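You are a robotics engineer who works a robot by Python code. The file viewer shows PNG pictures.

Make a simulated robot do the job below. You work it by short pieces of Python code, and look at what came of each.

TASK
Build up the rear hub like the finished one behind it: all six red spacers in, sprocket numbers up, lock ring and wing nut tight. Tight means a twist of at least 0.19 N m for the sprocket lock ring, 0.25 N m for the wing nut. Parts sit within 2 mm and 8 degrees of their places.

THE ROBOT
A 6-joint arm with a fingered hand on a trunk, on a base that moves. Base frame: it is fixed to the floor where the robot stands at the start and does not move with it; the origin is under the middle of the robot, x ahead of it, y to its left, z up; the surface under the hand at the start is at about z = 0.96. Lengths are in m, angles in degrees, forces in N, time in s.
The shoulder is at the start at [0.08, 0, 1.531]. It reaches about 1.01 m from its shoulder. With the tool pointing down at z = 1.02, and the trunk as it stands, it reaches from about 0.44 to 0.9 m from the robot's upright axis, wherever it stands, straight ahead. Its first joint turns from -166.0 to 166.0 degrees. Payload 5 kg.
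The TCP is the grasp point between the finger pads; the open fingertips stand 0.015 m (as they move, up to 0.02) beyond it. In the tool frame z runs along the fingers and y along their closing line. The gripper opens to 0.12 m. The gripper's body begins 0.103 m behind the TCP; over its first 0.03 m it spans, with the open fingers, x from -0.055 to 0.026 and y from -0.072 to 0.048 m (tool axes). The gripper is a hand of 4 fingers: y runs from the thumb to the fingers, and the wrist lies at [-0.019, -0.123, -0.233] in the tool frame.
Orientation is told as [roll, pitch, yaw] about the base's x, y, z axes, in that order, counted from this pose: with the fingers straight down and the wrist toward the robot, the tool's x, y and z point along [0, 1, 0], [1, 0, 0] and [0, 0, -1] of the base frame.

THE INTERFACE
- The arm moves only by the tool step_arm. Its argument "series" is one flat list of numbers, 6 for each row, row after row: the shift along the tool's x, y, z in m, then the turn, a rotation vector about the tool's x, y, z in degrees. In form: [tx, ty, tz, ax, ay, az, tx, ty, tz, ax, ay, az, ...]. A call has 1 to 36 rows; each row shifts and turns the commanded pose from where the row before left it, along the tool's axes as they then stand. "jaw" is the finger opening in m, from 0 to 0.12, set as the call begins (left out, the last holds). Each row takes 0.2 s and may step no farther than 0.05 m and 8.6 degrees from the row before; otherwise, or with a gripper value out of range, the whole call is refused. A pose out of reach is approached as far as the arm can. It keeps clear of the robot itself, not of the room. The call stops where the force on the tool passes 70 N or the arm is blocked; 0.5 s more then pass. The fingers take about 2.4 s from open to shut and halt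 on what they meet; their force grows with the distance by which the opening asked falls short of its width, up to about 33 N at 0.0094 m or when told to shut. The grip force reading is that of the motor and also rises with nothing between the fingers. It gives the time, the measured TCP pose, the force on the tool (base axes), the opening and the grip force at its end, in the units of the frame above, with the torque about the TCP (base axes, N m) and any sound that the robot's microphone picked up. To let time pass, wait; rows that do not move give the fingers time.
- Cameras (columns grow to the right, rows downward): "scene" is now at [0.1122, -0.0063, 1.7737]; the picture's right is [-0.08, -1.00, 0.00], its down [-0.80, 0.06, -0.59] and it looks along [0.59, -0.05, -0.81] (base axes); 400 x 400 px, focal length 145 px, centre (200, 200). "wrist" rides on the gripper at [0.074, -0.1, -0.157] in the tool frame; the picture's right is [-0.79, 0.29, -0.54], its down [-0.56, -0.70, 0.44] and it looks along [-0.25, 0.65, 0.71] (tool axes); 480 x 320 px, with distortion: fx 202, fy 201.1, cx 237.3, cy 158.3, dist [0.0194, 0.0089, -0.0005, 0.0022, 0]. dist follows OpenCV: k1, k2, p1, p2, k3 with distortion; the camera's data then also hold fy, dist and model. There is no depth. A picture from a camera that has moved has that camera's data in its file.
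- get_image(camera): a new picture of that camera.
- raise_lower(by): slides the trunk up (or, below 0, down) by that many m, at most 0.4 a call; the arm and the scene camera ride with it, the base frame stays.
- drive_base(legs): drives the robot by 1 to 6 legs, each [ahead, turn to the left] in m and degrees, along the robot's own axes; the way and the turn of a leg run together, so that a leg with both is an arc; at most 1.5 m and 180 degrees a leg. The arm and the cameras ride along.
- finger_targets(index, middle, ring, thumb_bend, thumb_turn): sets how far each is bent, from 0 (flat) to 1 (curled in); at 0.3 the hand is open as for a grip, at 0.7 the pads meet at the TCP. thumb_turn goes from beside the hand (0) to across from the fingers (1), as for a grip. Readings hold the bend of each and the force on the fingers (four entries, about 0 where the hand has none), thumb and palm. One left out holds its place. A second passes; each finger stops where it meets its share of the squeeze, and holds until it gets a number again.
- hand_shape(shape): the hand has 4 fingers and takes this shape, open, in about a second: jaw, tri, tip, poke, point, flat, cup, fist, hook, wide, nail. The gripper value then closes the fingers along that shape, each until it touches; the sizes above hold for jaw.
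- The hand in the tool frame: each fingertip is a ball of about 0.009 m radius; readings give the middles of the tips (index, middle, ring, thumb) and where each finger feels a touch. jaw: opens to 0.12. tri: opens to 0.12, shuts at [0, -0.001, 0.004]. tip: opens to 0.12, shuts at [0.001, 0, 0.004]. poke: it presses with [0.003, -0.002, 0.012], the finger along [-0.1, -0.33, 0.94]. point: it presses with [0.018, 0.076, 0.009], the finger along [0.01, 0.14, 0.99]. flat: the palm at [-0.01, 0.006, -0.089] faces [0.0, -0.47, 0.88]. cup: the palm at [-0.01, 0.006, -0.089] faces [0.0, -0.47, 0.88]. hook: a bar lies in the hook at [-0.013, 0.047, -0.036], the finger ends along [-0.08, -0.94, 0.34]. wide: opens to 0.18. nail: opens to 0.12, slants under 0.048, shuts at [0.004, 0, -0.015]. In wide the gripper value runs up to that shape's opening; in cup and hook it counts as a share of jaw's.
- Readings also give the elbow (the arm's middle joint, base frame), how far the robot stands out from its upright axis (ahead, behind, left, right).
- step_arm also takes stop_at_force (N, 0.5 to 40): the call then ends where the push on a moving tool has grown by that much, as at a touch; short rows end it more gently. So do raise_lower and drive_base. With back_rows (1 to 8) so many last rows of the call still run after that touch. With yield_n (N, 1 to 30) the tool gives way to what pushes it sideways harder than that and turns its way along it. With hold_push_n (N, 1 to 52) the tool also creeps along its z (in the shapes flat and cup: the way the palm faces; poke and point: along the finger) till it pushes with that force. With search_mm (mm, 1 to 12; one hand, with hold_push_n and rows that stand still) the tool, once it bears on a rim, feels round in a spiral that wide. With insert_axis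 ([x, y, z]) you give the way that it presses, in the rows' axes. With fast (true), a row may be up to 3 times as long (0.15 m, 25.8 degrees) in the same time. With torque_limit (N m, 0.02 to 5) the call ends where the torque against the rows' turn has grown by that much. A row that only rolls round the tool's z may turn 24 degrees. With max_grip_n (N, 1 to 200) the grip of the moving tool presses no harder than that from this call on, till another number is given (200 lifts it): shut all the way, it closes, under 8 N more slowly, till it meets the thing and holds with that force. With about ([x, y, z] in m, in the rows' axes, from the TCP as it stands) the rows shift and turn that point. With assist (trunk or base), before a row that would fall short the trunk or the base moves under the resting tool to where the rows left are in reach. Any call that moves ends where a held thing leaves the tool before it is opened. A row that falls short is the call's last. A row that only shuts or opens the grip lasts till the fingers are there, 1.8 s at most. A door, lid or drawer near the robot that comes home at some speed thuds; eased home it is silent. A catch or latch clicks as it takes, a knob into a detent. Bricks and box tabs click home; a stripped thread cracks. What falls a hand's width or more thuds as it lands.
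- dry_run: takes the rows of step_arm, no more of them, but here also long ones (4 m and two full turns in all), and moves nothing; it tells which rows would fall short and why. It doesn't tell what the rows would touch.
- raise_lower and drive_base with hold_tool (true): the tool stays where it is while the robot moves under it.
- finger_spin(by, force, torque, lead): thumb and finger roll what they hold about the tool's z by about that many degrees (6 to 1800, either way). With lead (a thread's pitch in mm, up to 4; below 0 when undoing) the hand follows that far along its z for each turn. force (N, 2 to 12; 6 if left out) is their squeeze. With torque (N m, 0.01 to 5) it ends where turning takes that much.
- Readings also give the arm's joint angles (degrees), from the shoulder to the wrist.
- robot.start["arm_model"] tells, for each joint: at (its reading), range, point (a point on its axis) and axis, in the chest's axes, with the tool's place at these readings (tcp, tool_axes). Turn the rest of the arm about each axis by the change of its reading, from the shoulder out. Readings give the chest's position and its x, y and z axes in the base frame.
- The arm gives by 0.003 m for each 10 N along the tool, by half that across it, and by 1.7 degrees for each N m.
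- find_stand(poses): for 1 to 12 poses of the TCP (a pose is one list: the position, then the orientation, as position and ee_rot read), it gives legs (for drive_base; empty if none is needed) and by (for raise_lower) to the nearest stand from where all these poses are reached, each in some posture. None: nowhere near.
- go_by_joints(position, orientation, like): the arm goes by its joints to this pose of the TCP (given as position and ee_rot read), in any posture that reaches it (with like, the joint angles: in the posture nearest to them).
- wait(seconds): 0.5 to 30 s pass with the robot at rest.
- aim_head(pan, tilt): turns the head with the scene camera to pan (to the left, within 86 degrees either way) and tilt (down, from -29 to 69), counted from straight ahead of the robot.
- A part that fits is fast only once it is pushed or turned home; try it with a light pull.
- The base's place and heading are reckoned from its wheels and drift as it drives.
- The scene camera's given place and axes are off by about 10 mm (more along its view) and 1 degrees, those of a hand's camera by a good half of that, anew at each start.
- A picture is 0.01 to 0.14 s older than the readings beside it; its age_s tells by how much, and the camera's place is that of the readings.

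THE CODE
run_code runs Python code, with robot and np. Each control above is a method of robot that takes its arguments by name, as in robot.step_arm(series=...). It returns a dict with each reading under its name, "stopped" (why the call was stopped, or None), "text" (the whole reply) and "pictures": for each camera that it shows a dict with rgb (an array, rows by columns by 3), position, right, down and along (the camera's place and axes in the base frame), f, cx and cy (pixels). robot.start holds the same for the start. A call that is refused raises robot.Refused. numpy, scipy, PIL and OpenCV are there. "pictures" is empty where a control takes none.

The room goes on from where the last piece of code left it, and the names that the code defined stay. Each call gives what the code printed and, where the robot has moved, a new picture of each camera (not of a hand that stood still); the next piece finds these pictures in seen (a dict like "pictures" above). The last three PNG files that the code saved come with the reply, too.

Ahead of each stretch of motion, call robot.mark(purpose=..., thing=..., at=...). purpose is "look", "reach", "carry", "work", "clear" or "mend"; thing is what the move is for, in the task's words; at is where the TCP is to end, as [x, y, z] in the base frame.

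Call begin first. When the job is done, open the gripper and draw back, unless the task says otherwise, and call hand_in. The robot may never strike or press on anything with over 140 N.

Request:
begin()

```text
The code runs in /workdir/runs/start0.
clock: 0.0
position: [0.7139, 0.0218, 1.319]
ee_rot: [0.1, 0.0, 0.0]
ft_force: [-0.6, 0.2, 0.3]
ft_torque: [0.04, 0.0, 0.01]
width: 0.1197
gripper_force: 0.0
shape: jaw
bend: [0.3, 0.3, 0.3, 0.3, 0.97]
finger forces: [0.0, 0.0, 0.0, 0.0, 0.0, 0.1]
fingertips: [[0.0084, 0.0685, 0.0036], [-0.0147, 0.0693, 0.0051], [-0.0363, 0.0693, -0.0003], [-0.0003, -0.0688, 0.0013]]
joint angles: [-0.3, 45.2, 0.0, 106.4, -0.2, -114.7, 0.2]
elbow: [0.3948, 0.0011, 1.2688]
trunk travel left (down, up): [-0.81, 0.03]
robot x, y, heading: [0.0015, -0.0032, 0.1]
stands out: [0.807, 0.296, 0.338, 0.338]
chest position: [0.0005, -0.0005, 1.5311]
chest axes: [[1.0, 0.0, -0.0001], [0.0, 1.0, 0.0], [0.0001, 0.0, 1.0]]
head pan, tilt: [-4.4, 53.8]
at 0 s; pictures: scene, wrist
```

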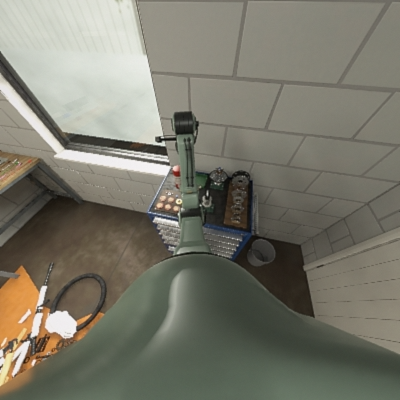

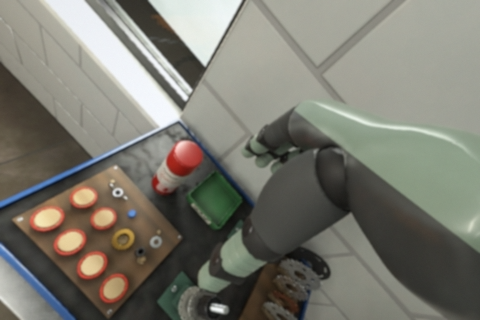

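```python
import numpy as np, cv2
from PIL import Image
s=robot.start
print(s.keys())
for k,v in s.items():
    if k not in('pictures','text'): print(k,v)
for c,p in s['pictures'].items():
    print(c,{k:(v if k!='rgb' else v.shape) for k,v in p.items()})
def save(img,name,box=None,z=4):
    im=Image.fromarray(img)
    if box: im=im.crop(box)
    im=im.resize((int(im.width*z),int(im.height*z)),Image.LANCZOS)
    im.save(name)
save(s['pictures']['scene']['rgb'],'a.png',(135,145,275,265),7)
save(s['pictures']['wrist']['rgb'],'b.png',(0,120,360,320),4)
```

```text
dict_keys(['stopped', 'text', 'clock', 'position', 'ee_rot', 'ft_force', 'ft_torque', 'width', 'gripper_force', 'shape', 'bend', 'finger forces', 'fingertips', 'joint angles', 'elbow', 'trunk travel left (down, up)', 'robot x, y, heading', 'stands out', 'chest position', 'chest axes', 'head pan, tilt', 'pictures', 'arm_model'])
stopped None
clock 0.0
position [0.7139, 0.0218, 1.319]
ee_rot [0.1, 0.0, 0.0]
ft_force [-0.6, 0.2, 0.3]
ft_torque [0.04, 0.0, 0.01]
width 0.1197
gripper_force 0.0
shape jaw
bend [0.3, 0.3, 0.3, 0.3, 0.97]
finger forces [0.0, 0.0, 0.0, 0.0, 0.0, 0.1]
fingertips [[0.0084, 0.0685, 0.0036], [-0.0147, 0.0693, 0.0051], [-0.0363, 0.0693, -0.0003], [-0.0003, -0.0688, 0.0013]]
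joint angles [-0.3, 45.2, 0.0, 106.4, -0.2, -114.7, 0.2]
elbow [0.3948, 0.0011, 1.2688]
trunk travel left (down, up) [-0.81, 0.03]
robot x, y, heading [0.0015, -0.0032, 0.1]
stands out [0.807, 0.296, 0.338, 0.338]
chest position [0.0005, -0.0005, 1.5311]
chest axes [[1.0, 0.0, -0.0001], [0.0, 1.0, 0.0], [0.0001, 0.0, 1.0]]
head pan, tilt [-4.4, 53.8]
arm_model {'at': [-0.28, 45.23, 0.0, 106.43, -0.19, -114.65, 0.15], 'range': [[-164.0, 164.0], [-66.0, 124.0], [0.0, 0.0], [2.0, 147.0], [-164.0, 164.0], [-115.0, 115.0], [-172.0, 172.0]], 'point': [[0.0798, 0.0, 0.1051], [0.0798, 0.0, 0.0001], [0.1665, 0.0004, -0.0859], [0.3961, 0.0016, -0.2591], [0.4818, 0.002, -0.1818], [0.5915, 0.0025, 0.0217], [0.6337, 0.0025, -0.0342]], 'axis': [[0.0001, 0.0, -1.0], [0.005, -1.0, 0.0], [0.0, 0.0, 0.0], [0.005, -1.0, 0.0], [0.4747, 0.0024, 0.8802], [0.0021, -1.0, 0.0016], [0.6019, 0.0, -0.7985]], 'slides': [False, False, False, False, False, False, False], 'tcp': [0.7145, 0.022, -0.2113], 'tool_axes': [[0.0, 1.0, 0.0], [1.0, 0.0, 0.0002], [0.0002, 0.0, -1.0]]}
scene {'position': array([ 0.1122, -0.0063,  1.7737]), 'right': array([-0.0765, -0.9971,  0.    ]), 'down': array([-0.8047,  0.0618, -0.5904]), 'along': array([ 0.5887, -0.0452, -0.8071]), 'f': 145.2, 'cx': 200.0, 'cy': 200.0, 'age_s': 0.049, 'rgb': (400, 400, 3)}
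wrist {'position': array([0.6153, 0.0978, 1.4757]), 'right': array([ 0.2894, -0.7897,  0.5409]), 'down': array([-0.7009, -0.5597, -0.4422]), 'along': array([ 0.6519, -0.2511, -0.7155]), 'f': 202.0, 'cx': 237.3, 'cy': 158.3, 'fy': 201.1, 'dist': array([ 0.0194,  0.0089, -0.0005,  0.0022,  0.    ]), 'model': 'radial', 'age_s': 0.044, 'rgb': (320, 480, 3)}
at 0 s; pictures: a.png, b.png
```

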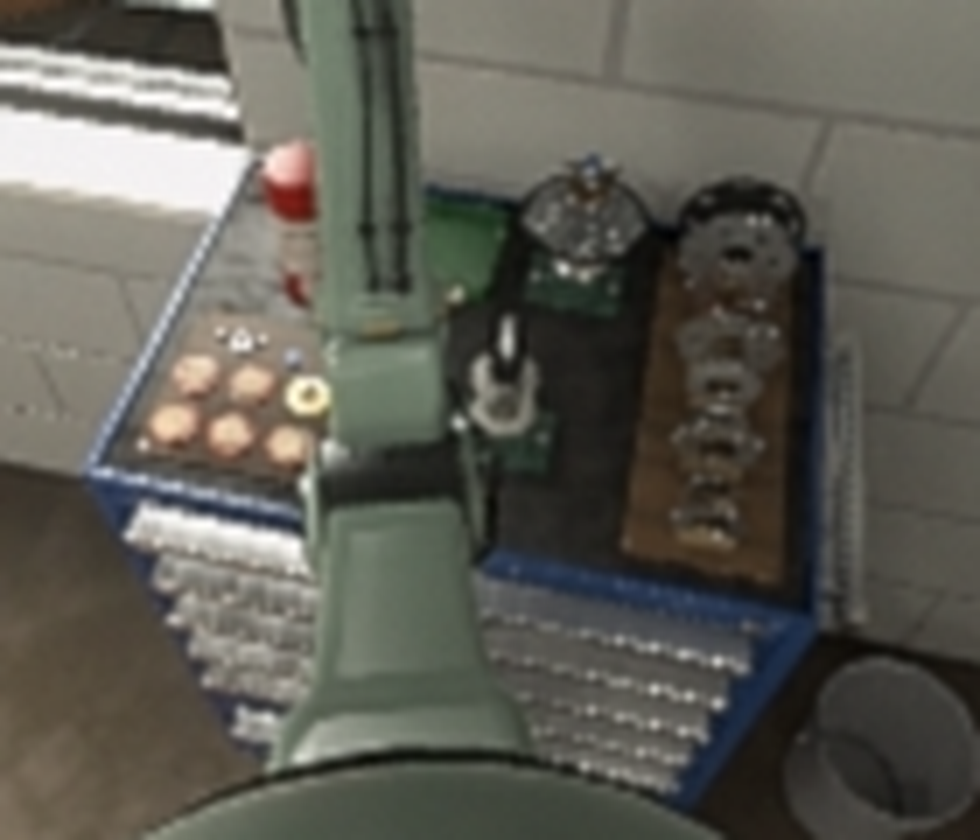

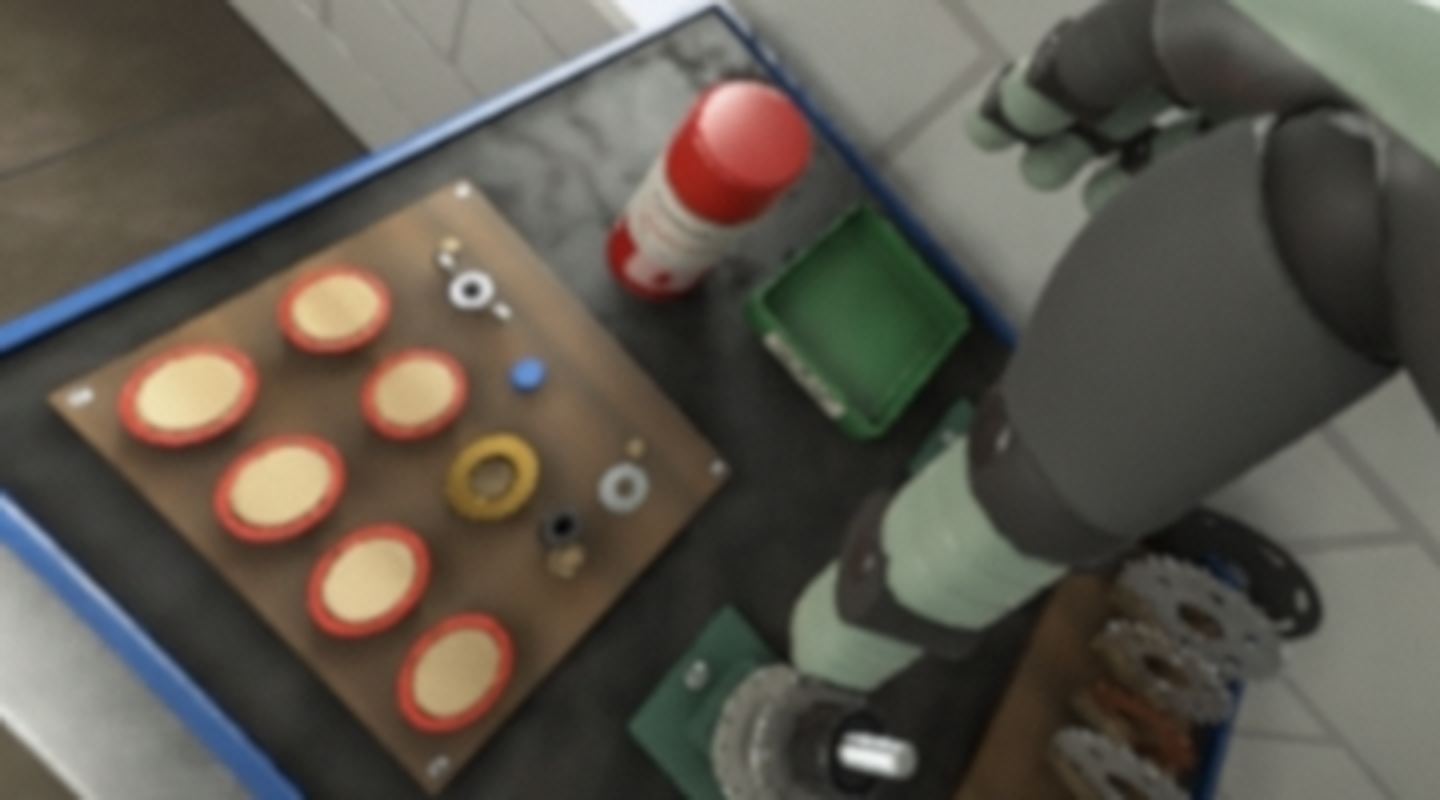

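```python
from scipy.spatial.transform import Rotation as Rot
import pickle, os
R0=np.array([[0,1,0],[1,0,0],[0,0,-1.]]).T
def Rm(rpy): return Rot.from_euler('xyz',rpy,degrees=True).as_matrix()@R0
def rpy_of(R): return Rot.from_matrix(R@R0.T).as_euler('xyz',degrees=True)
def K_of(p): return np.array([[p['f'],0,p['cx']],[0,p.get('fy',p['f']),p['cy']],[0,0,1.]])
def D_of(p): return np.array(p.get('dist',np.zeros(5)),float)
def Rc_of(p):
    M=np.array([p['right'],p['down'],p['along']],float)
    u,_,vt=np.linalg.svd(M); return u@vt
def proj(p,X):
    X=np.asarray(X,float); sh=X.shape[:-1]
    c=(X.reshape(-1,3)-p['position'])@Rc_of(p).T
    x=c[:,0]/c[:,2]; y=c[:,1]/c[:,2]; k1,k2,p1,p2,k3=D_of(p)
    r2=x*x+y*y; g=1+k1*r2+k2*r2**2+k3*r2**3
    xd=x*g+2*p1*x*y+p2*(r2+2*x*x); yd=y*g+p1*(r2+2*y*y)+2*p2*x*y
    K=K_of(p); uv=np.stack([K[0,0]*xd+K[0,2],K[1,1]*yd+K[1,2]],-1)
    uv[c[:,2]<=0.005]=-1e4
    return uv.reshape(sh+(2,))
def ray(p,uv):
    n=cv2.undistortPoints(np.array(uv,float).reshape(-1,1,2),K_of(p),D_of(p)).reshape(-1,2)
    d=np.c_[n,np.ones(len(n))]@Rc_of(p)
    d/=np.linalg.norm(d,axis=1)[:,None]
    return d[0] if np.ndim(uv)==1 else d
def onz(p,uv,z):
    d=ray(p,uv); t=(z-p['position'][2])/d[...,2]
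    return p['position']+d*t[...,None] if d.ndim>1 else p['position']+d*t
def tri(obs):
    A=np.zeros((3,3));b=np.zeros(3)
    for p,uv in obs:
        d=ray(p,uv);M=np.eye(3)-np.outer(d,d);A+=M;b+=M@p['position']
    X=np.linalg.solve(A,b)
    return X,[np.round(proj(p,X)-uv,2) for p,uv in obs]
np.set_printoptions(precision=4,suppress=True,linewidth=160)
S0=s['pictures']['scene'];W0=s['pictures']['wrist']
def sc(x,y): return (135+x/7-.5,145+y/7-.5)
def wr(x,y): return (x/4-.5,120+y/4-.5)
for n,a,b in [('sp1',(172,425),(188,395)),('sp2',(230,434),(280,487)),('sp3',(288,444),(368,580)),('sp5',(196,374),(334,309)),('sp6',(251,382),(414,393)),('lock',(307,395),(492,476)),('wing',(240,340),(471,289)),('axle',(510,322),(900,758)),('corner',(255,155),(718,8)),('can',(295,160),(752,135))]:
    print(n,*tri([(S0,sc(*a)),(W0,wr(*b))]))
for n,a,z in [('fin top',(592,168),1.12),('fin base',(575,285),.965),('hub base',(505,440),.965),('prot',(742,215),1.0),('spr near',(707,515),1.0),('board nl',(622,550),.97),('board nr',(785,585),.97),('cart nr',(815,618),.96),('cart nl',(90,470),.96),('cart fr',(820,250),.96)]:
    print(n,onz(S0,sc(*a),z))
```

```text
sp1 [0.6838 0.2237 0.959 ] [array([ 0.63, -0.01]), array([-2.53, -0.94])]
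sp2 [0.6647 0.1657 0.9661] [array([ 0.62, -0.08]), array([-2.52, -0.65])]
sp3 [0.6453 0.1094 0.9726] [array([ 0.62, -0.15]), array([-2.57, -0.39])]
sp5 [0.7428 0.2044 0.9613] [array([ 0.63, -0.04]), array([-2.22, -0.91])]
sp6 [0.7216 0.1468 0.9714] [array([ 0.68, -0.13]), array([-2.5 , -0.69])]
lock [0.7031 0.0916 0.9706] [array([ 0.73, -0.24]), array([-2.76, -0.44])]
wing [0.7827 0.1607 0.9634] [array([ 0.83, -0.16]), array([-2.8 , -0.93])]
axle [ 0.6494 -0.0937  1.1313] [array([ 0.62, -0.61]), array([-3.2 ,  0.73])]
corner [1.0473 0.1533 0.9812] [array([ 0.76, -0.36]), array([-2.27, -0.53])]
can [0.8535 0.0852 1.1377] [array([ 0.64, -0.43]), array([-2.61, -0.19])]
fin top [ 0.8373 -0.1888  1.12  ]
fin base [ 0.8288 -0.1858  0.965 ]
hub base [ 0.6382 -0.091   0.965 ]
prot [ 0.8841 -0.372   1.    ]
spr near [ 0.525  -0.2534  1.    ]
board nl [ 0.5123 -0.1809  0.97  ]
board nr [ 0.4686 -0.3147  0.97  ]
cart nr [ 0.4411 -0.3359  0.96  ]
cart nl [0.6378 0.2996 0.96  ]
cart fr [ 0.8637 -0.4634  0.96  ]
at 0 s; pictures: none, as the robot has not moved
```

```python
from scipy.spatial.transform import Slerp
last=dict(robot.start); PICS={'W0':dict(W0,P=np.array(s['position']),R=Rm(s['ee_rot']),rd={k:v for k,v in s.items() if k not in('pictures','text','arm_model')})}
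def upd(r,show=True):
    global last
    for k,v in r.items():
        if k!='pictures': last[k]=v
    if show: print('t',r.get('clock'),'P',r.get('position'),'rpy',r.get('ee_rot'),'F',r.get('ft_force'),'T',r.get('ft_torque'),'w',r.get('width'),'g',r.get('gripper_force'),'stop:',r.get('stopped'))
    return r
def cur(): return np.array(last['position'],float),Rm(last['ee_rot'])
def rows_from(poses,P,R):
    out=[]
    for p,r in poses:
        out+=list(R.T@(p-P))+list(np.degrees(Rot.from_matrix(R.T@r).as_rotvec())); P,R=p,r
    return [float(x) for x in out]
def plan(wps,step=0.04,ang=7.5,P=None,R=None,rnd=0.03,ease=True):
    if P is None: P,R=cur()
    ps=[P]+[np.array(w[0],float) for w in wps]; rs=[R]
    for w in wps: rs.append(rs[-1] if w[1] is None else (Rm(w[1]) if np.ndim(w[1])==1 else w[1]))
    L=[max(np.linalg.norm(ps[i+1]-ps[i])/step,np.degrees(Rot.from_matrix(rs[i].T@rs[i+1]).magnitude())/ang,1e-6) for i in range(len(wps))]
    T=np.r_[0,np.cumsum(L)]; ps=np.array(ps); sl=Slerp(T,Rot.from_matrix(np.array(rs)))
    tot=T[-1]
    if ease and tot>1.5:
        n=int(np.ceil(tot+1.0)); v=np.ones(n); v[0]=.6; v[-1]=.4
    else:
        n=max(1,int(np.ceil(tot))); v=np.ones(n)
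    ts=np.minimum(np.cumsum(v)/v.sum()*tot,tot)
    w=rnd/step
    out=[]
    for t in ts:
        h=min(w,t,tot-t); tt=np.linspace(t-h,t+h,9)
        p=np.array([np.interp(tt,T,ps[:,k]).mean() for k in range(3)])
        out.append((p,sl(t).as_matrix()))
    return out
def go(wps,step=0.04,ang=7.5,rnd=0.03,still=0,show=True,**kw):
    P,R=cur(); poses=plan(wps,step,ang,P,R,rnd); ser=rows_from(poses,P,R)+[0.]*6*still
    r=None
    for i in range(0,len(ser),216):
        r=upd(robot.step_arm(series=ser[i:i+216],**kw),show)
        if r['stopped']: break
    return r
def dry(wps,P=None,R=None):
    P0,R0_=cur()
    poses=[(np.array(w[0],float),Rm(w[1]) if np.ndim(w[1])==1 else w[1]) for w in wps]
    return robot.dry_run(series=rows_from(poses,P0,R0_))['text']
def snap(name,n=1,cam='wrist'):
    ims=[]
    for i in range(n):
        r=robot.get_image(camera=cam); p=r['pictures'][cam]; ims.append(p['rgb'].astype(np.float32))
    if 'position' in r: upd(r,False)
    P,R=cur()
    PICS[name]=dict(p,rgb=np.clip(np.mean(ims,0)+.5,0,255).astype(np.uint8),fl=np.mean(ims,0),P=P,R=R,rd=dict(last))
    return PICS[name]
print(dry([([0.72,-0.22,1.22],[0,0,-20]),([0.66,-0.38,1.2],[0,0,-25])]))
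robot.mark(purpose='look',thing='finished hub and the hub to build',at=[0.72,-0.22,1.22])
r=go([([0.72,-0.22,1.22],[0,0,-20])],jaw=0.09)
print(r['text'])
p=snap('A1',3); print(robot.get_image(camera='wrist')['text'])
save(p['rgb'],'a.png',None,3)
```

```text
every row is in reach
fingertips at the last pose, as now bent (base frame): [[0.726, -0.402, 1.197], [0.717, -0.422, 1.196], [0.708, -0.442, 1.201], [0.598, -0.351, 1.199]]
t 2.1 P [0.7206, -0.2209, 1.2221] rpy [0.0, 0.1, -20.0] F [-0.4, -0.7, 0.4] T [0.01, -0.03, -0.01] w 0.0895 g 0.1 stop: None
clock: 2.1
position: [0.7206, -0.2209, 1.2221]
ee_rot: [0.0, 0.1, -20.0]
ft_force: [-0.4, -0.7, 0.4]
ft_torque: [0.01, -0.03, -0.01]
width: 0.0895
gripper_force: 0.1
shape: jaw
bend: [0.4, 0.4, 0.4, 0.41, 0.99]
finger forces: [0.0, 0.0, 0.0, 0.0, 0.0, 0.0]
fingertips: [[0.0086, 0.0549, 0.0045], [-0.014, 0.0536, 0.0052], [-0.0354, 0.0553, -0.0001], [-0.0004, -0.056, 0.003]]
joint angles: [20.9, 39.4, 0.0, 95.8, 0.6, -98.3, -0.6]
elbow: [0.3509, -0.1035, 1.2415]
joints allow a turn about the tool's z of: [70.0, -110.0]
trunk travel left (down, up): [-0.81, 0.03]
robot x, y, heading: [0.0015, -0.0032, 0.1]
stands out: [0.803, 0.296, 0.338, 0.338]
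chest position: [0.0005, -0.0004, 1.5311]
chest axes: [[1.0, 0.0, -0.0001], [0.0, 1.0, -0.0001], [0.0001, 0.0001, 1.0]]
head pan, tilt: [-4.4, 53.8]
taken
at 2 s; pictures: scene, wrist, a.png
```

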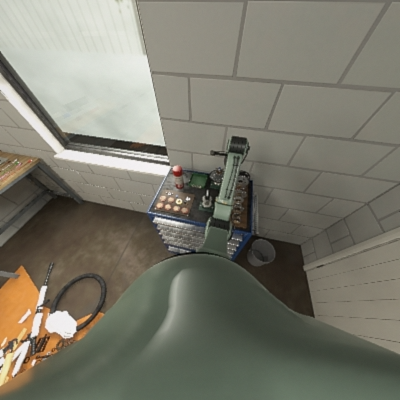

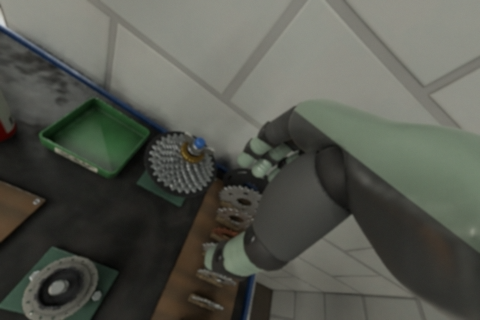

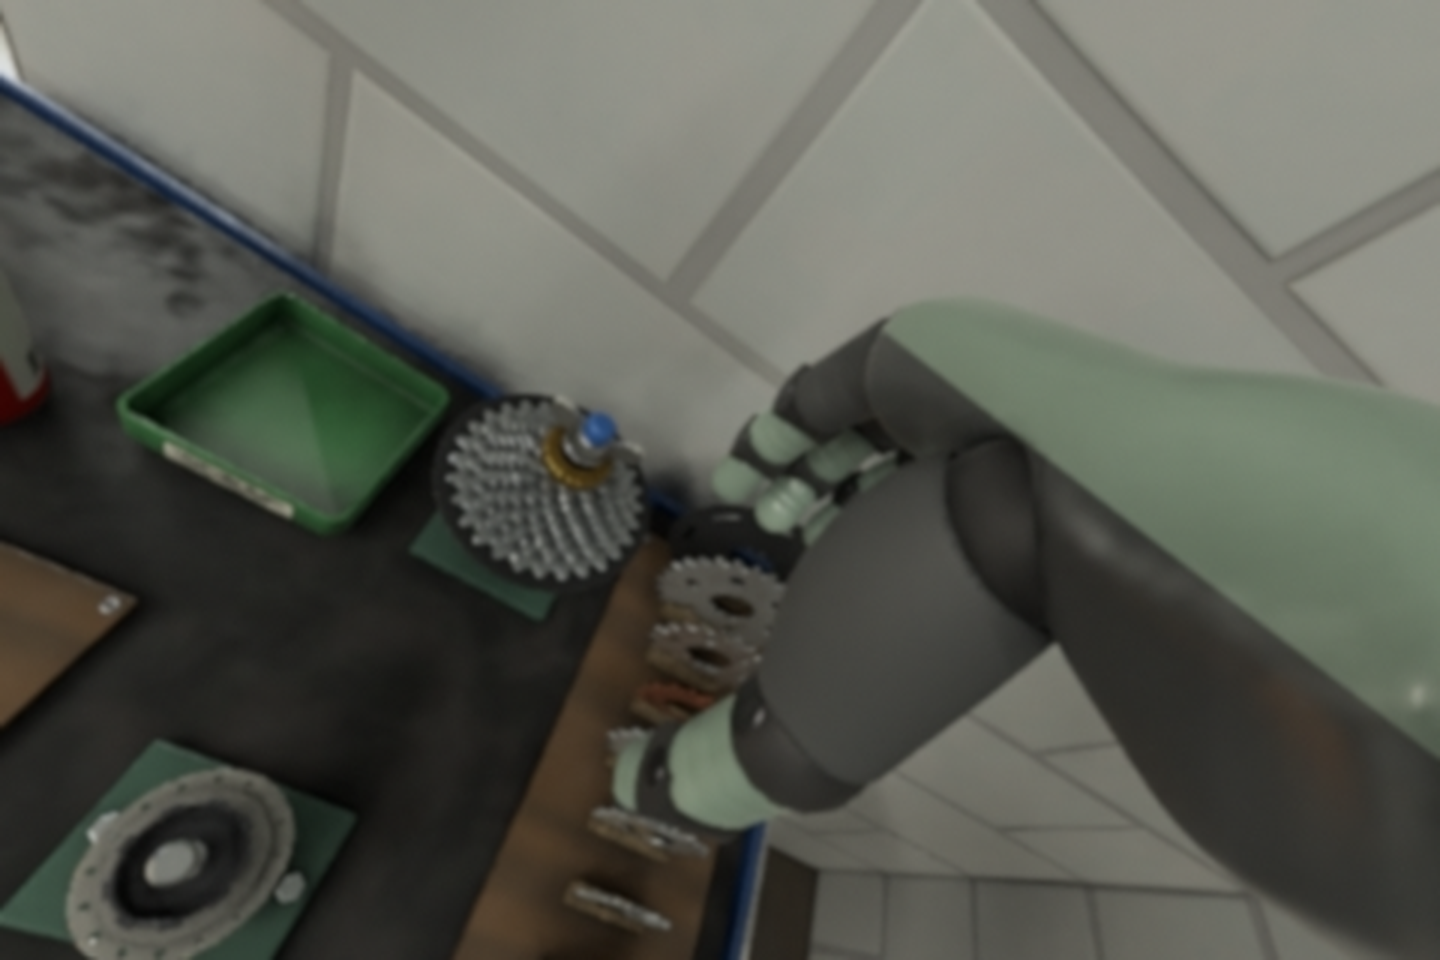

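```python
def sharp(img,sig=1.1,k=0.004):
    f=img.astype(np.float32); f=np.pad(f,((16,16),(16,16),(0,0)),mode='reflect')
    h,w=f.shape[:2]; fy=np.fft.fftfreq(h)[:,None]; fx=np.fft.fftfreq(w)[None,:]
    H=np.exp(-2*np.pi**2*sig**2*(fx**2+fy**2)); G=H/(H*H+k)*(1+k)
    o=np.real(np.fft.ifft2(np.fft.fft2(f,axes=(0,1))*G[...,None],axes=(0,1)))
    return o[16:-16,16:-16].astype(np.float32)
def src(p,sh=True):
    im=p.get('fl',p['rgb']).astype(np.float32)
    if sh:
        if 'shp' not in p: p['shp']=sharp(im,1.0 if 'dist' in p else 0.6,0.01)
        return p['shp']
    return im
def tone(o,gain=1.0,gam=0.8): return (np.clip(o*gain/255,0,1)**gam*255).astype(np.uint8)
def plane(p,C,u,v,hu,hv,res,sh=True,gain=1.0,gam=0.8):
    a=np.arange(-hu,hu,res)+res/2; b=np.arange(-hv,hv,res)+res/2
    X=np.array(C,float)+a[None,:,None]*np.array(u,float)+b[:,None,None]*np.array(v,float)
    uv=proj(p,X).astype(np.float32)
    return tone(cv2.remap(src(p,sh),uv[...,0],uv[...,1],cv2.INTER_CUBIC),gain,gam)
def vaxes(p,C,up=(0,0,1)):
    d=np.array(C)-p['position']; d/=np.linalg.norm(d); u=np.cross(d,up); u/=np.linalg.norm(u); v=np.cross(d,u); return u,v
def view(p,C,hu,hv=None,n=700,up=(0,0,1),**k):
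    hv=hv or hu; u,v=vaxes(p,C,up); return plane(p,C,u,v,hu,hv,2*hu/n,**k)
def top(p,C,hu,hv=None,n=700,**k):
    hv=hv or hu; return plane(p,C,(0,-1,0),(-1,0,0),hu,hv,2*hu/n,**k)
def sv(name,*ims):
    h=max(i.shape[0] for i in ims)
    Image.fromarray(np.hstack([np.pad(i,((0,h-i.shape[0]),(0,4),(0,0))) for i in ims])).save(name)
S1=snap('S1',4,'scene')
A1=snap('A1',8)
sv('a.png',view(A1,[0.83,-0.19,1.07],0.09,gain=1.3),top(A1,[0.645,-0.1,1.06],0.06,gain=1.3))
sv('b.png',view(A1,[0.72,-0.31,1.02],0.12,0.16,n=700,gain=1.3))
sv('c.png',view(S1,[0.72,-0.08,1.0],0.42,0.28,n=1200,gain=1.1))
```

```text
at 2 s; pictures: a.png, b.png, c.png
```

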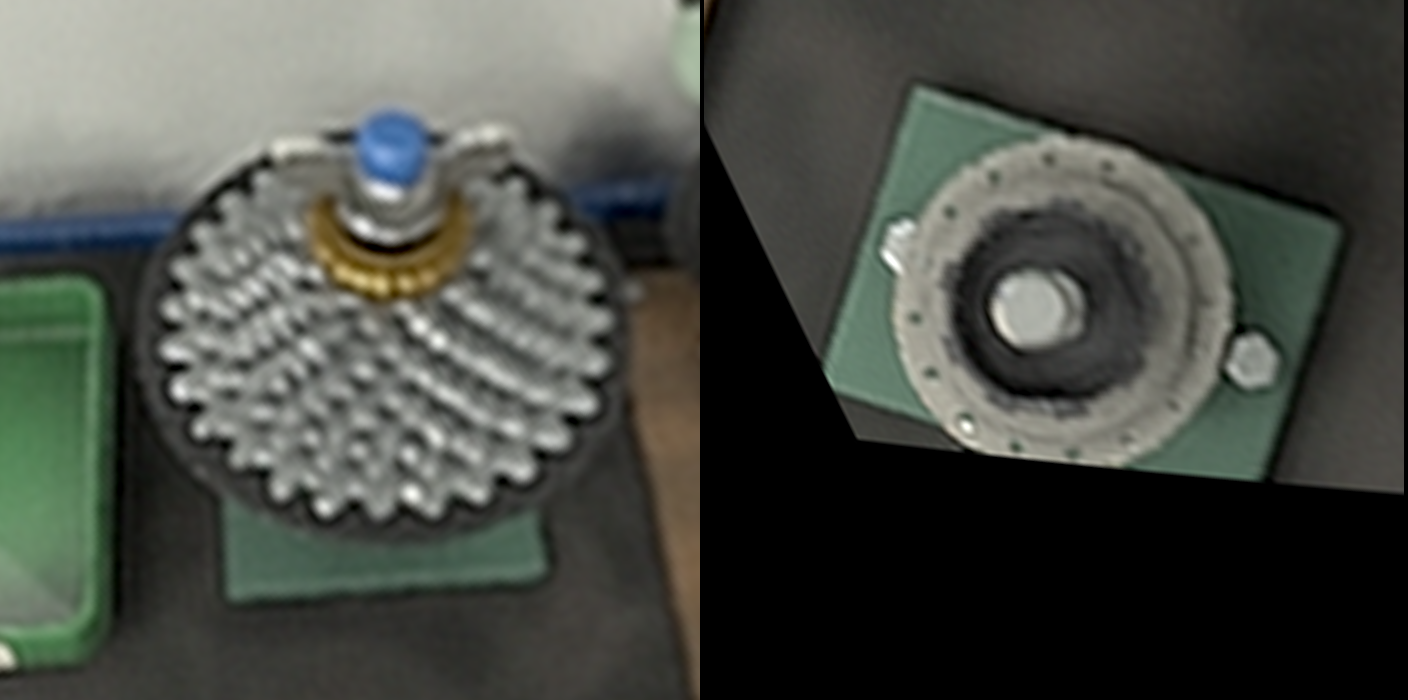

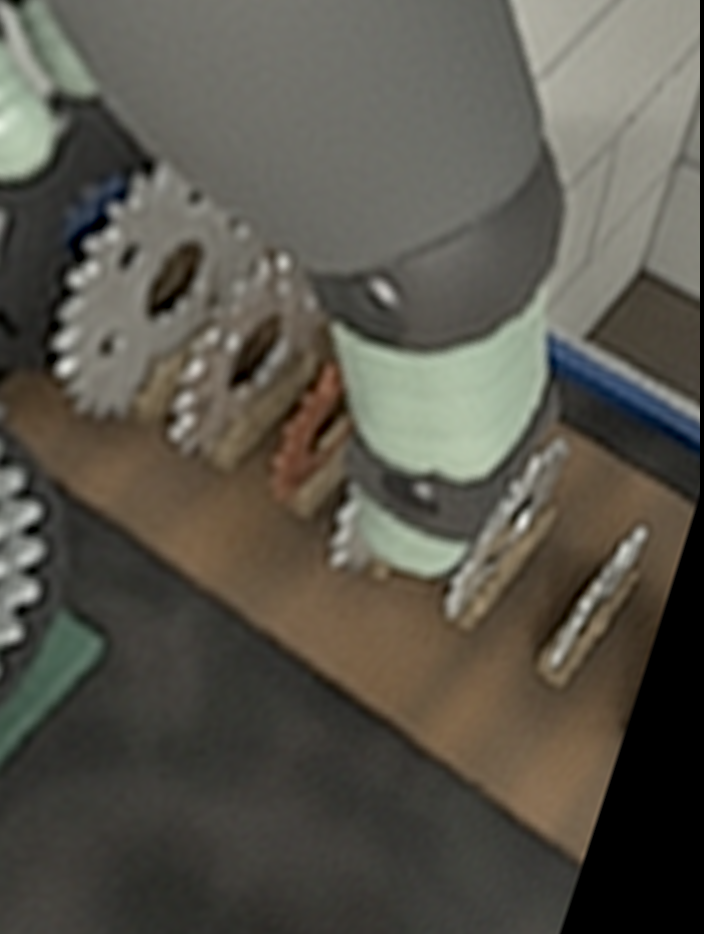

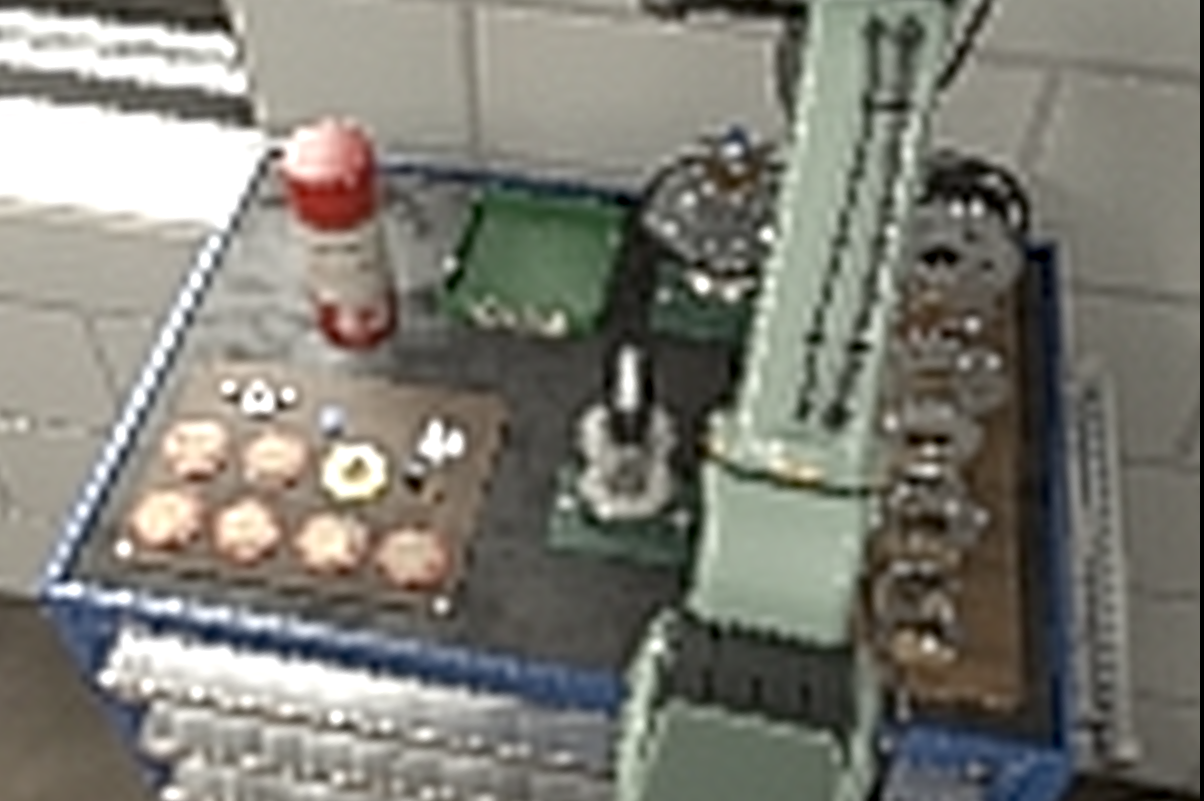

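```python
from scipy.optimize import least_squares
AM=robot.start['arm_model']; Q0=np.array(AM['at']); JP=np.array(AM['point']); JA=np.array(AM['axis']); JR=np.array(AM['range'])
ACT=[0,1,3,4,5,6]
def fk(q,chest=None,pts=False):
    chest=np.array(last['chest position']) if chest is None else np.array(chest)
    R=np.eye(3);t=np.zeros(3);P=[]
    for i in range(7):
        P.append(R@JP[i]+t+chest)
        if i==2: continue
        Ri=Rot.from_rotvec(JA[i]/np.linalg.norm(JA[i])*np.radians(q[i]-Q0[i])).as_matrix()
        t=R@(JP[i]-Ri@JP[i])+t; R=R@Ri
    out=(R@np.array(AM['tcp'])+t+chest,R@np.array(AM['tool_axes']).T)
    return out+(np.array(P),) if pts else out
def ik(P,R,q0=None,chest=None,lim=True):
    q0=np.array(last['joint angles'] if q0 is None else q0,float)
    def f(x):
        q=np.zeros(7);q[ACT]=x;p,r=fk(q,chest)
        return np.r_[(p-P)*1000,np.degrees(Rot.from_matrix(r@R.T).as_rotvec())*3]
    lo,hi=JR[ACT,0],JR[ACT,1]
    o=least_squares(f,np.clip(q0[ACT],lo+.01,hi-.01),bounds=(lo,hi),max_nfev=60) if lim else least_squares(f,q0[ACT],max_nfev=60)
    q=np.zeros(7);q[ACT]=o.x;return q,np.linalg.norm(o.fun)
p_,r_=fk(last['joint angles']);print(p_,rpy_of(r_),last['position'],last['ee_rot'])
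def vpix(p,C,hu,hv,n,xy,up=(0,0,1)):
    u,v=vaxes(p,C,up);res=2*hu/n
    return proj(p,np.array(C)+u*(xy[0]*res-hu)+v*(xy[1]*res-hv))
def tpix(p,C,hu,hv,n,xy):
    res=2*hu/n
    return proj(p,np.array(C)+np.array([0,-1,0])*(xy[0]*res-hu)+np.array([-1,0,0])*(xy[1]*res-hv))
sp=lambda *xy: vpix(S1,[0.72,-0.08,1.0],.42,.28,1200,xy)
ap=lambda *xy: vpix(A1,[0.72,-0.31,1.02],.12,.16,700,xy)
print('axle',tri([(A1,tpix(A1,[0.645,-0.1,1.06],.06,.06,700,(1030-704,310))),(W0,wr(900,758))]))
print('axle',tri([(A1,tpix(A1,[0.645,-0.1,1.06],.06,.06,700,(1030-704,310))),(S1,sp(630,352))]))
print('cap',tri([(A1,vpix(A1,[0.83,-0.19,1.07],.09,.09,700,(392,138))),(S1,sp(735,135))]))
print('big hole',tri([(A1,ap(176,277)),(S1,sp(940,258))]),tri([(A1,ap(176,277)),(W0,wr(1200,620))]))
print('2nd hole',tri([(A1,ap(256,350)),(W0,wr(1162,672))]))
print('board corner',tri([(A1,(137/3-.5,600/3-.5)),(W0,wr(730,470))]),tri([(A1,(110/3-.5,604/3-.5)),(W0,wr(717,468))]))
print('green corner',tri([(A1,(160/3-.5,742/3-.5)),(W0,wr(728,606))]))
print('bolt',tri([(A1,tpix(A1,[0.645,-0.1,1.06],.06,.06,700,(905-704,245))),(W0,wr(697,673))]))
```

```text
[ 0.721  -0.2218  1.2219] [  0.0648   0.0955 -19.9869] [0.7206, -0.2209, 1.2221] [0.0, 0.1, -20.0]
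axle (array([ 0.6521, -0.1004,  1.1287]), [array([ 0.03, -0.12]), array([-0.01,  0.06])])
axle (array([ 0.6532, -0.0952,  1.127 ]), [array([-7.28, -1.45]), array([0.88, 0.14])])
cap (array([ 0.8326, -0.1937,  1.139 ]), [array([-6.17,  0.64]), array([ 1.23, -0.75])])
big hole (array([ 0.7948, -0.3424,  1.0413]), [array([-3.47,  1.45]), array([ 0.83, -0.83])]) (array([ 0.8129, -0.3735,  1.0089]), [array([-0.09,  0.34]), array([ 0.12, -0.27])])
2nd hole (array([ 0.7787, -0.3684,  0.9824]), [array([-0.1 ,  0.73]), array([ 0.18, -0.62])])
board corner (array([ 0.7667, -0.0298,  0.9548]), [array([-0.22,  0.52]), array([ 0.17, -0.32])]) (array([ 0.7629, -0.0213,  0.9569]), [array([-0.06,  0.15]), array([ 0.05, -0.09])])
green corner (array([ 0.7013, -0.0647,  0.9531]), [array([-0.07,  0.21]), array([ 0.05, -0.13])])
bolt (array([ 0.666 , -0.0614,  0.9613]), [array([-0.05,  0.17]), array([ 0.03, -0.1 ])])
at 2 s; pictures: none, as the robot has not moved
```

```python
YAW=-18.0
E1=np.array([np.cos(np.radians(YAW)),np.sin(np.radians(YAW)),0]);E2=np.array([-E1[1],E1[0],0]);EZ=np.array([0,0,1.])
def cf(a,l,z): return E1*a+E2*l+EZ*z
def tocf(X): X=np.array(X); return np.array([X@E1,X@E2,X[...,2]]).T
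for a in (0.56,0.67,0.78):
    print(ik(cf(a,-0.165,1.14),Rm([-50,0,YAW])))
print(dry([(cf(0.56,-0.165,1.14),[-50,0,YAW]),(cf(0.78,-0.165,1.14),[-50,0,YAW])]))
T=cf(0.56,-0.165,1.14)
robot.mark(purpose='look',thing='sprockets in the rack',at=list(T))
r=go([(T,[-50,0,YAW])],jaw=0.06)
A2=snap('A2',8)
save(A2['rgb'],'a.png',None,3)
sv('b.png',view(A2,cf(0.65,-0.084,1.01),0.12,0.11,n=1100,gain=1.3))
```

```text
(array([ 21.7245,   4.1906,   0.    , 123.3961, -35.6356, -78.8021, -30.6646]), np.float64(2.637443011883508e-13))
(array([ 20.8575,  18.0524,   0.    , 104.1765, -37.008 , -74.9051, -26.8179]), np.float64(2.2204513613469347e-12))
(array([ 20.3187,  32.6858,   0.    ,  79.9656, -39.3961, -67.6663, -20.1713]), np.float64(7.512154336310277e-12))
every row is in reach
fingertips at the last pose, as now bent (base frame): [[0.743, -0.413, 1.13], [0.738, -0.426, 1.147], [0.736, -0.436, 1.167], [0.638, -0.382, 1.137]]
t 4.2 P [0.4808, -0.3312, 1.1384] rpy [-49.9, 0.0, -18.0] F [0.0, 0.1, -0.1] T [0.0, -0.01, -0.02] w 0.0594 g 0.2 stop: None
at 4 s; pictures: scene, wrist, a.png, b.png
```

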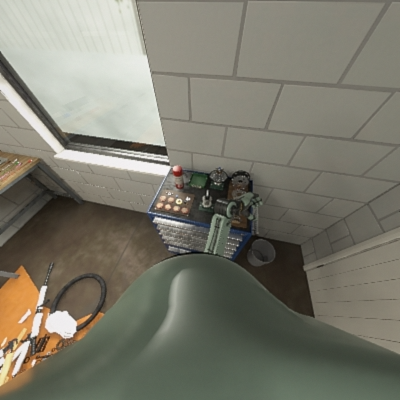

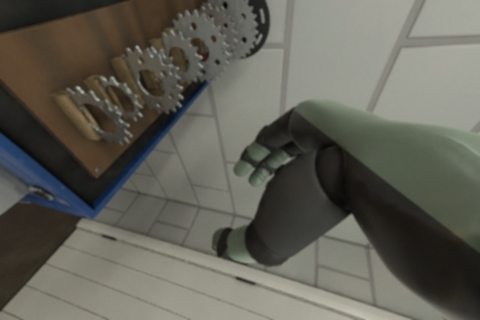

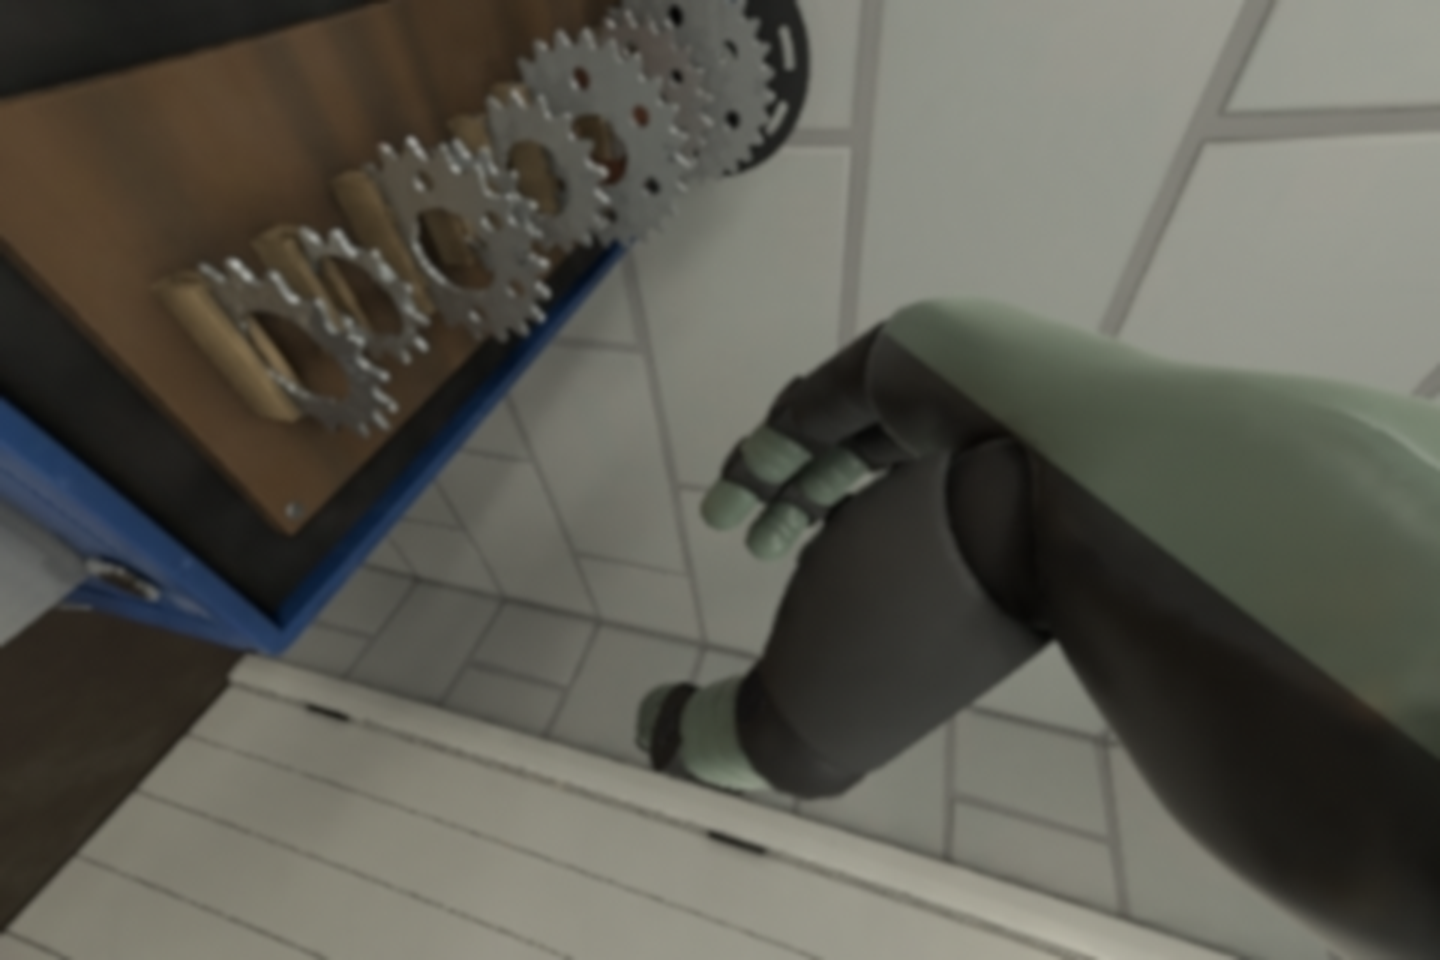

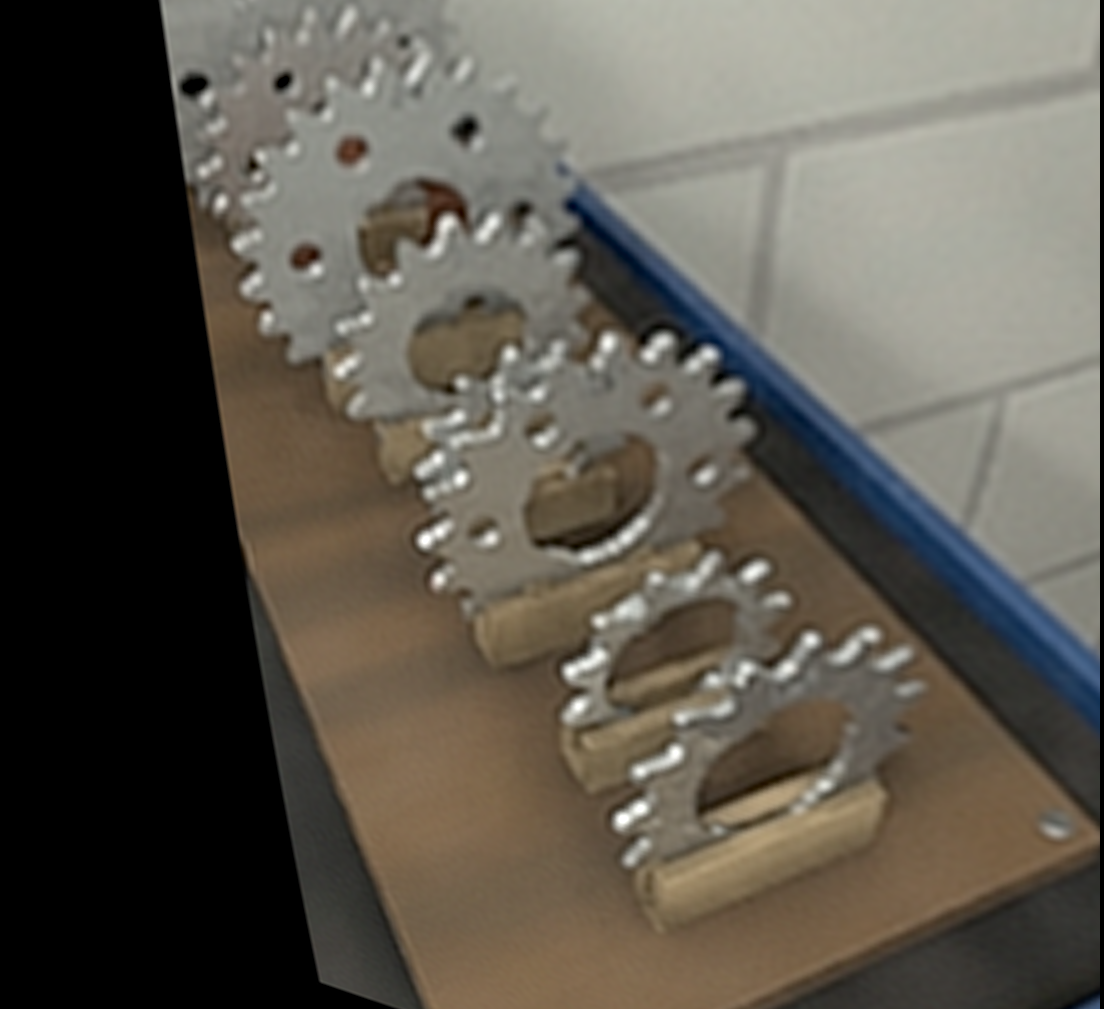

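```python
A2=snap('A2',16)
ims=[]
for a,l,z in [(0.56,-0.084,1.0),(0.655,-0.084,1.01),(0.75,-0.084,1.02)]:
    ims.append(plane(A2,cf(a,l,z),-E2,-EZ,0.06,0.06,0.00024,gain=1.3))
sv('a.png',*ims)
b=lambda *xy: vpix(A2,cf(0.65,-0.084,1.01),.12,.11,1100,xy)
for n,xy in [('screw',(1055,825)),('corner',(1100,850)),('b1 foot',(660,930)),('b2 foot',(595,793)),('b3 foot',(495,668)),('b4',(395,483))]:
    print(n,tocf(onz(A2,b(*xy),0.958)))
sv('b.png',cv2.resize(tone(src(A2)[0:160,40:280],1.3),None,fx=6,fy=6,interpolation=cv2.INTER_CUBIC))
```

```text
screw [ 0.5626 -0.1641  0.958 ]
corner [ 0.5537 -0.1683  0.958 ]
b1 foot [ 0.5761 -0.0743  0.958 ]
b2 foot [ 0.6117 -0.0774  0.958 ]
b3 foot [ 0.6556 -0.0718  0.958 ]
b4 [ 0.7347 -0.0735  0.958 ]
at 4 s; pictures: a.png, b.png
```

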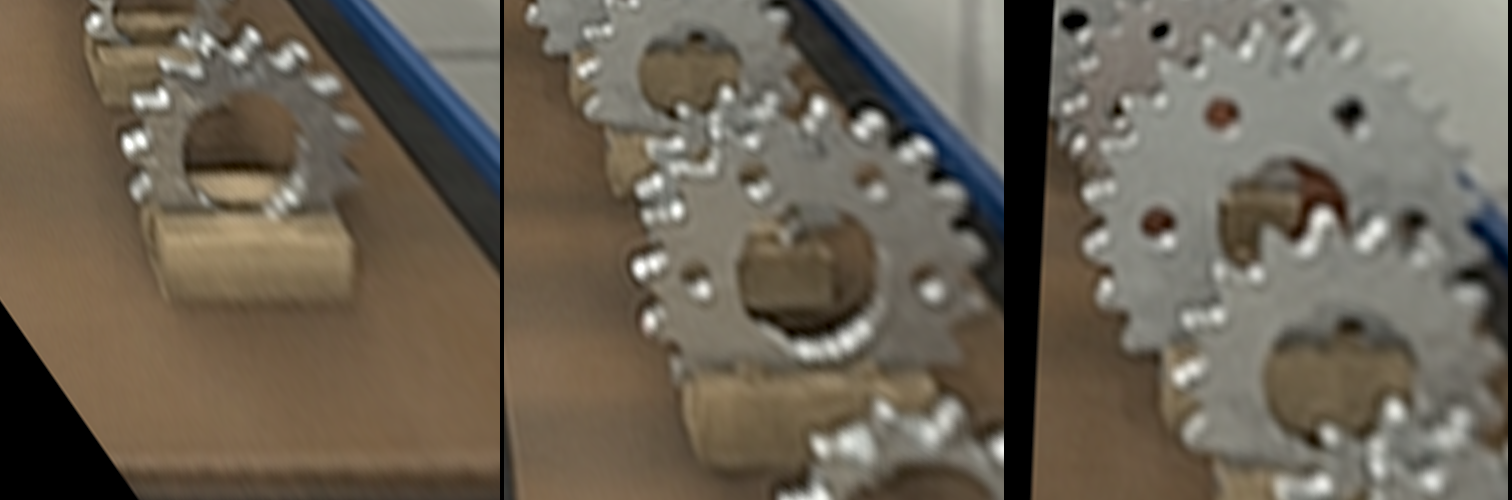

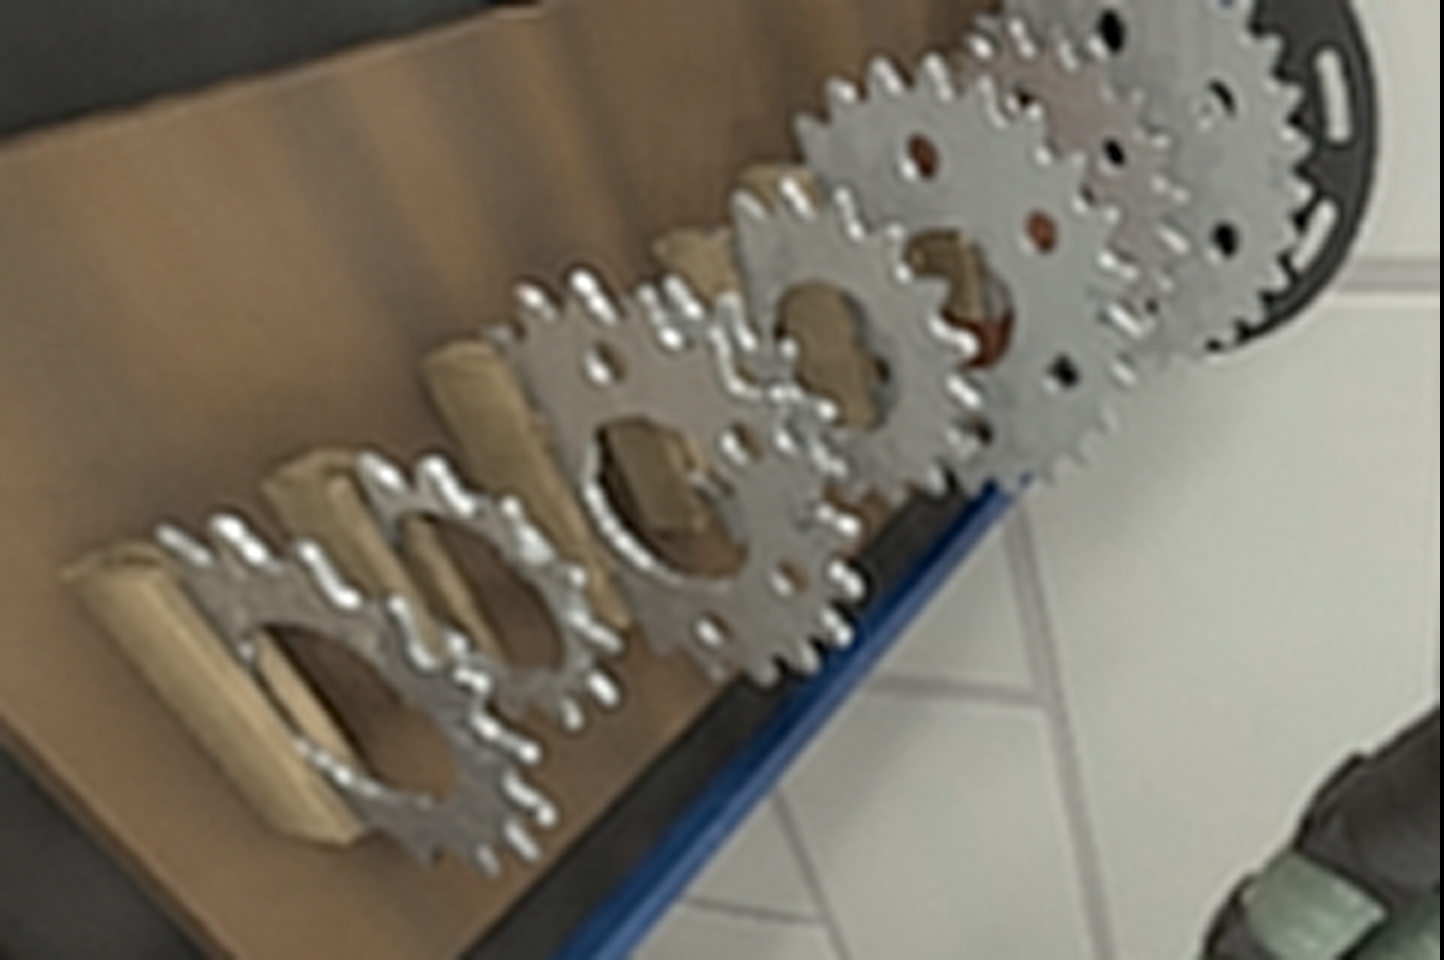

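```python
T=cf(0.70,-0.165,1.14)
robot.mark(purpose='look',thing='sprockets in the rack',at=list(T))
r=go([(T,[-48,0,YAW])])
A3=snap('A3',12)
sv('a.png',view(A3,cf(0.76,-0.095,1.01),0.14,0.13,n=1100,gain=1.3))
sv('b.png',cv2.resize(tone(src(A3)[0:230,0:300],1.3),None,fx=4.5,fy=4.5,interpolation=cv2.INTER_CUBIC))
```

```text
t 5.7 P [0.6162, -0.3694, 1.1416] rpy [-48.3, 0.0, -18.4] F [-0.7, -0.4, -0.2] T [0.01, -0.02, -0.01] w 0.0595 g 0.1 stop: None
at 6 s; pictures: scene, wrist, a.png, b.png
```

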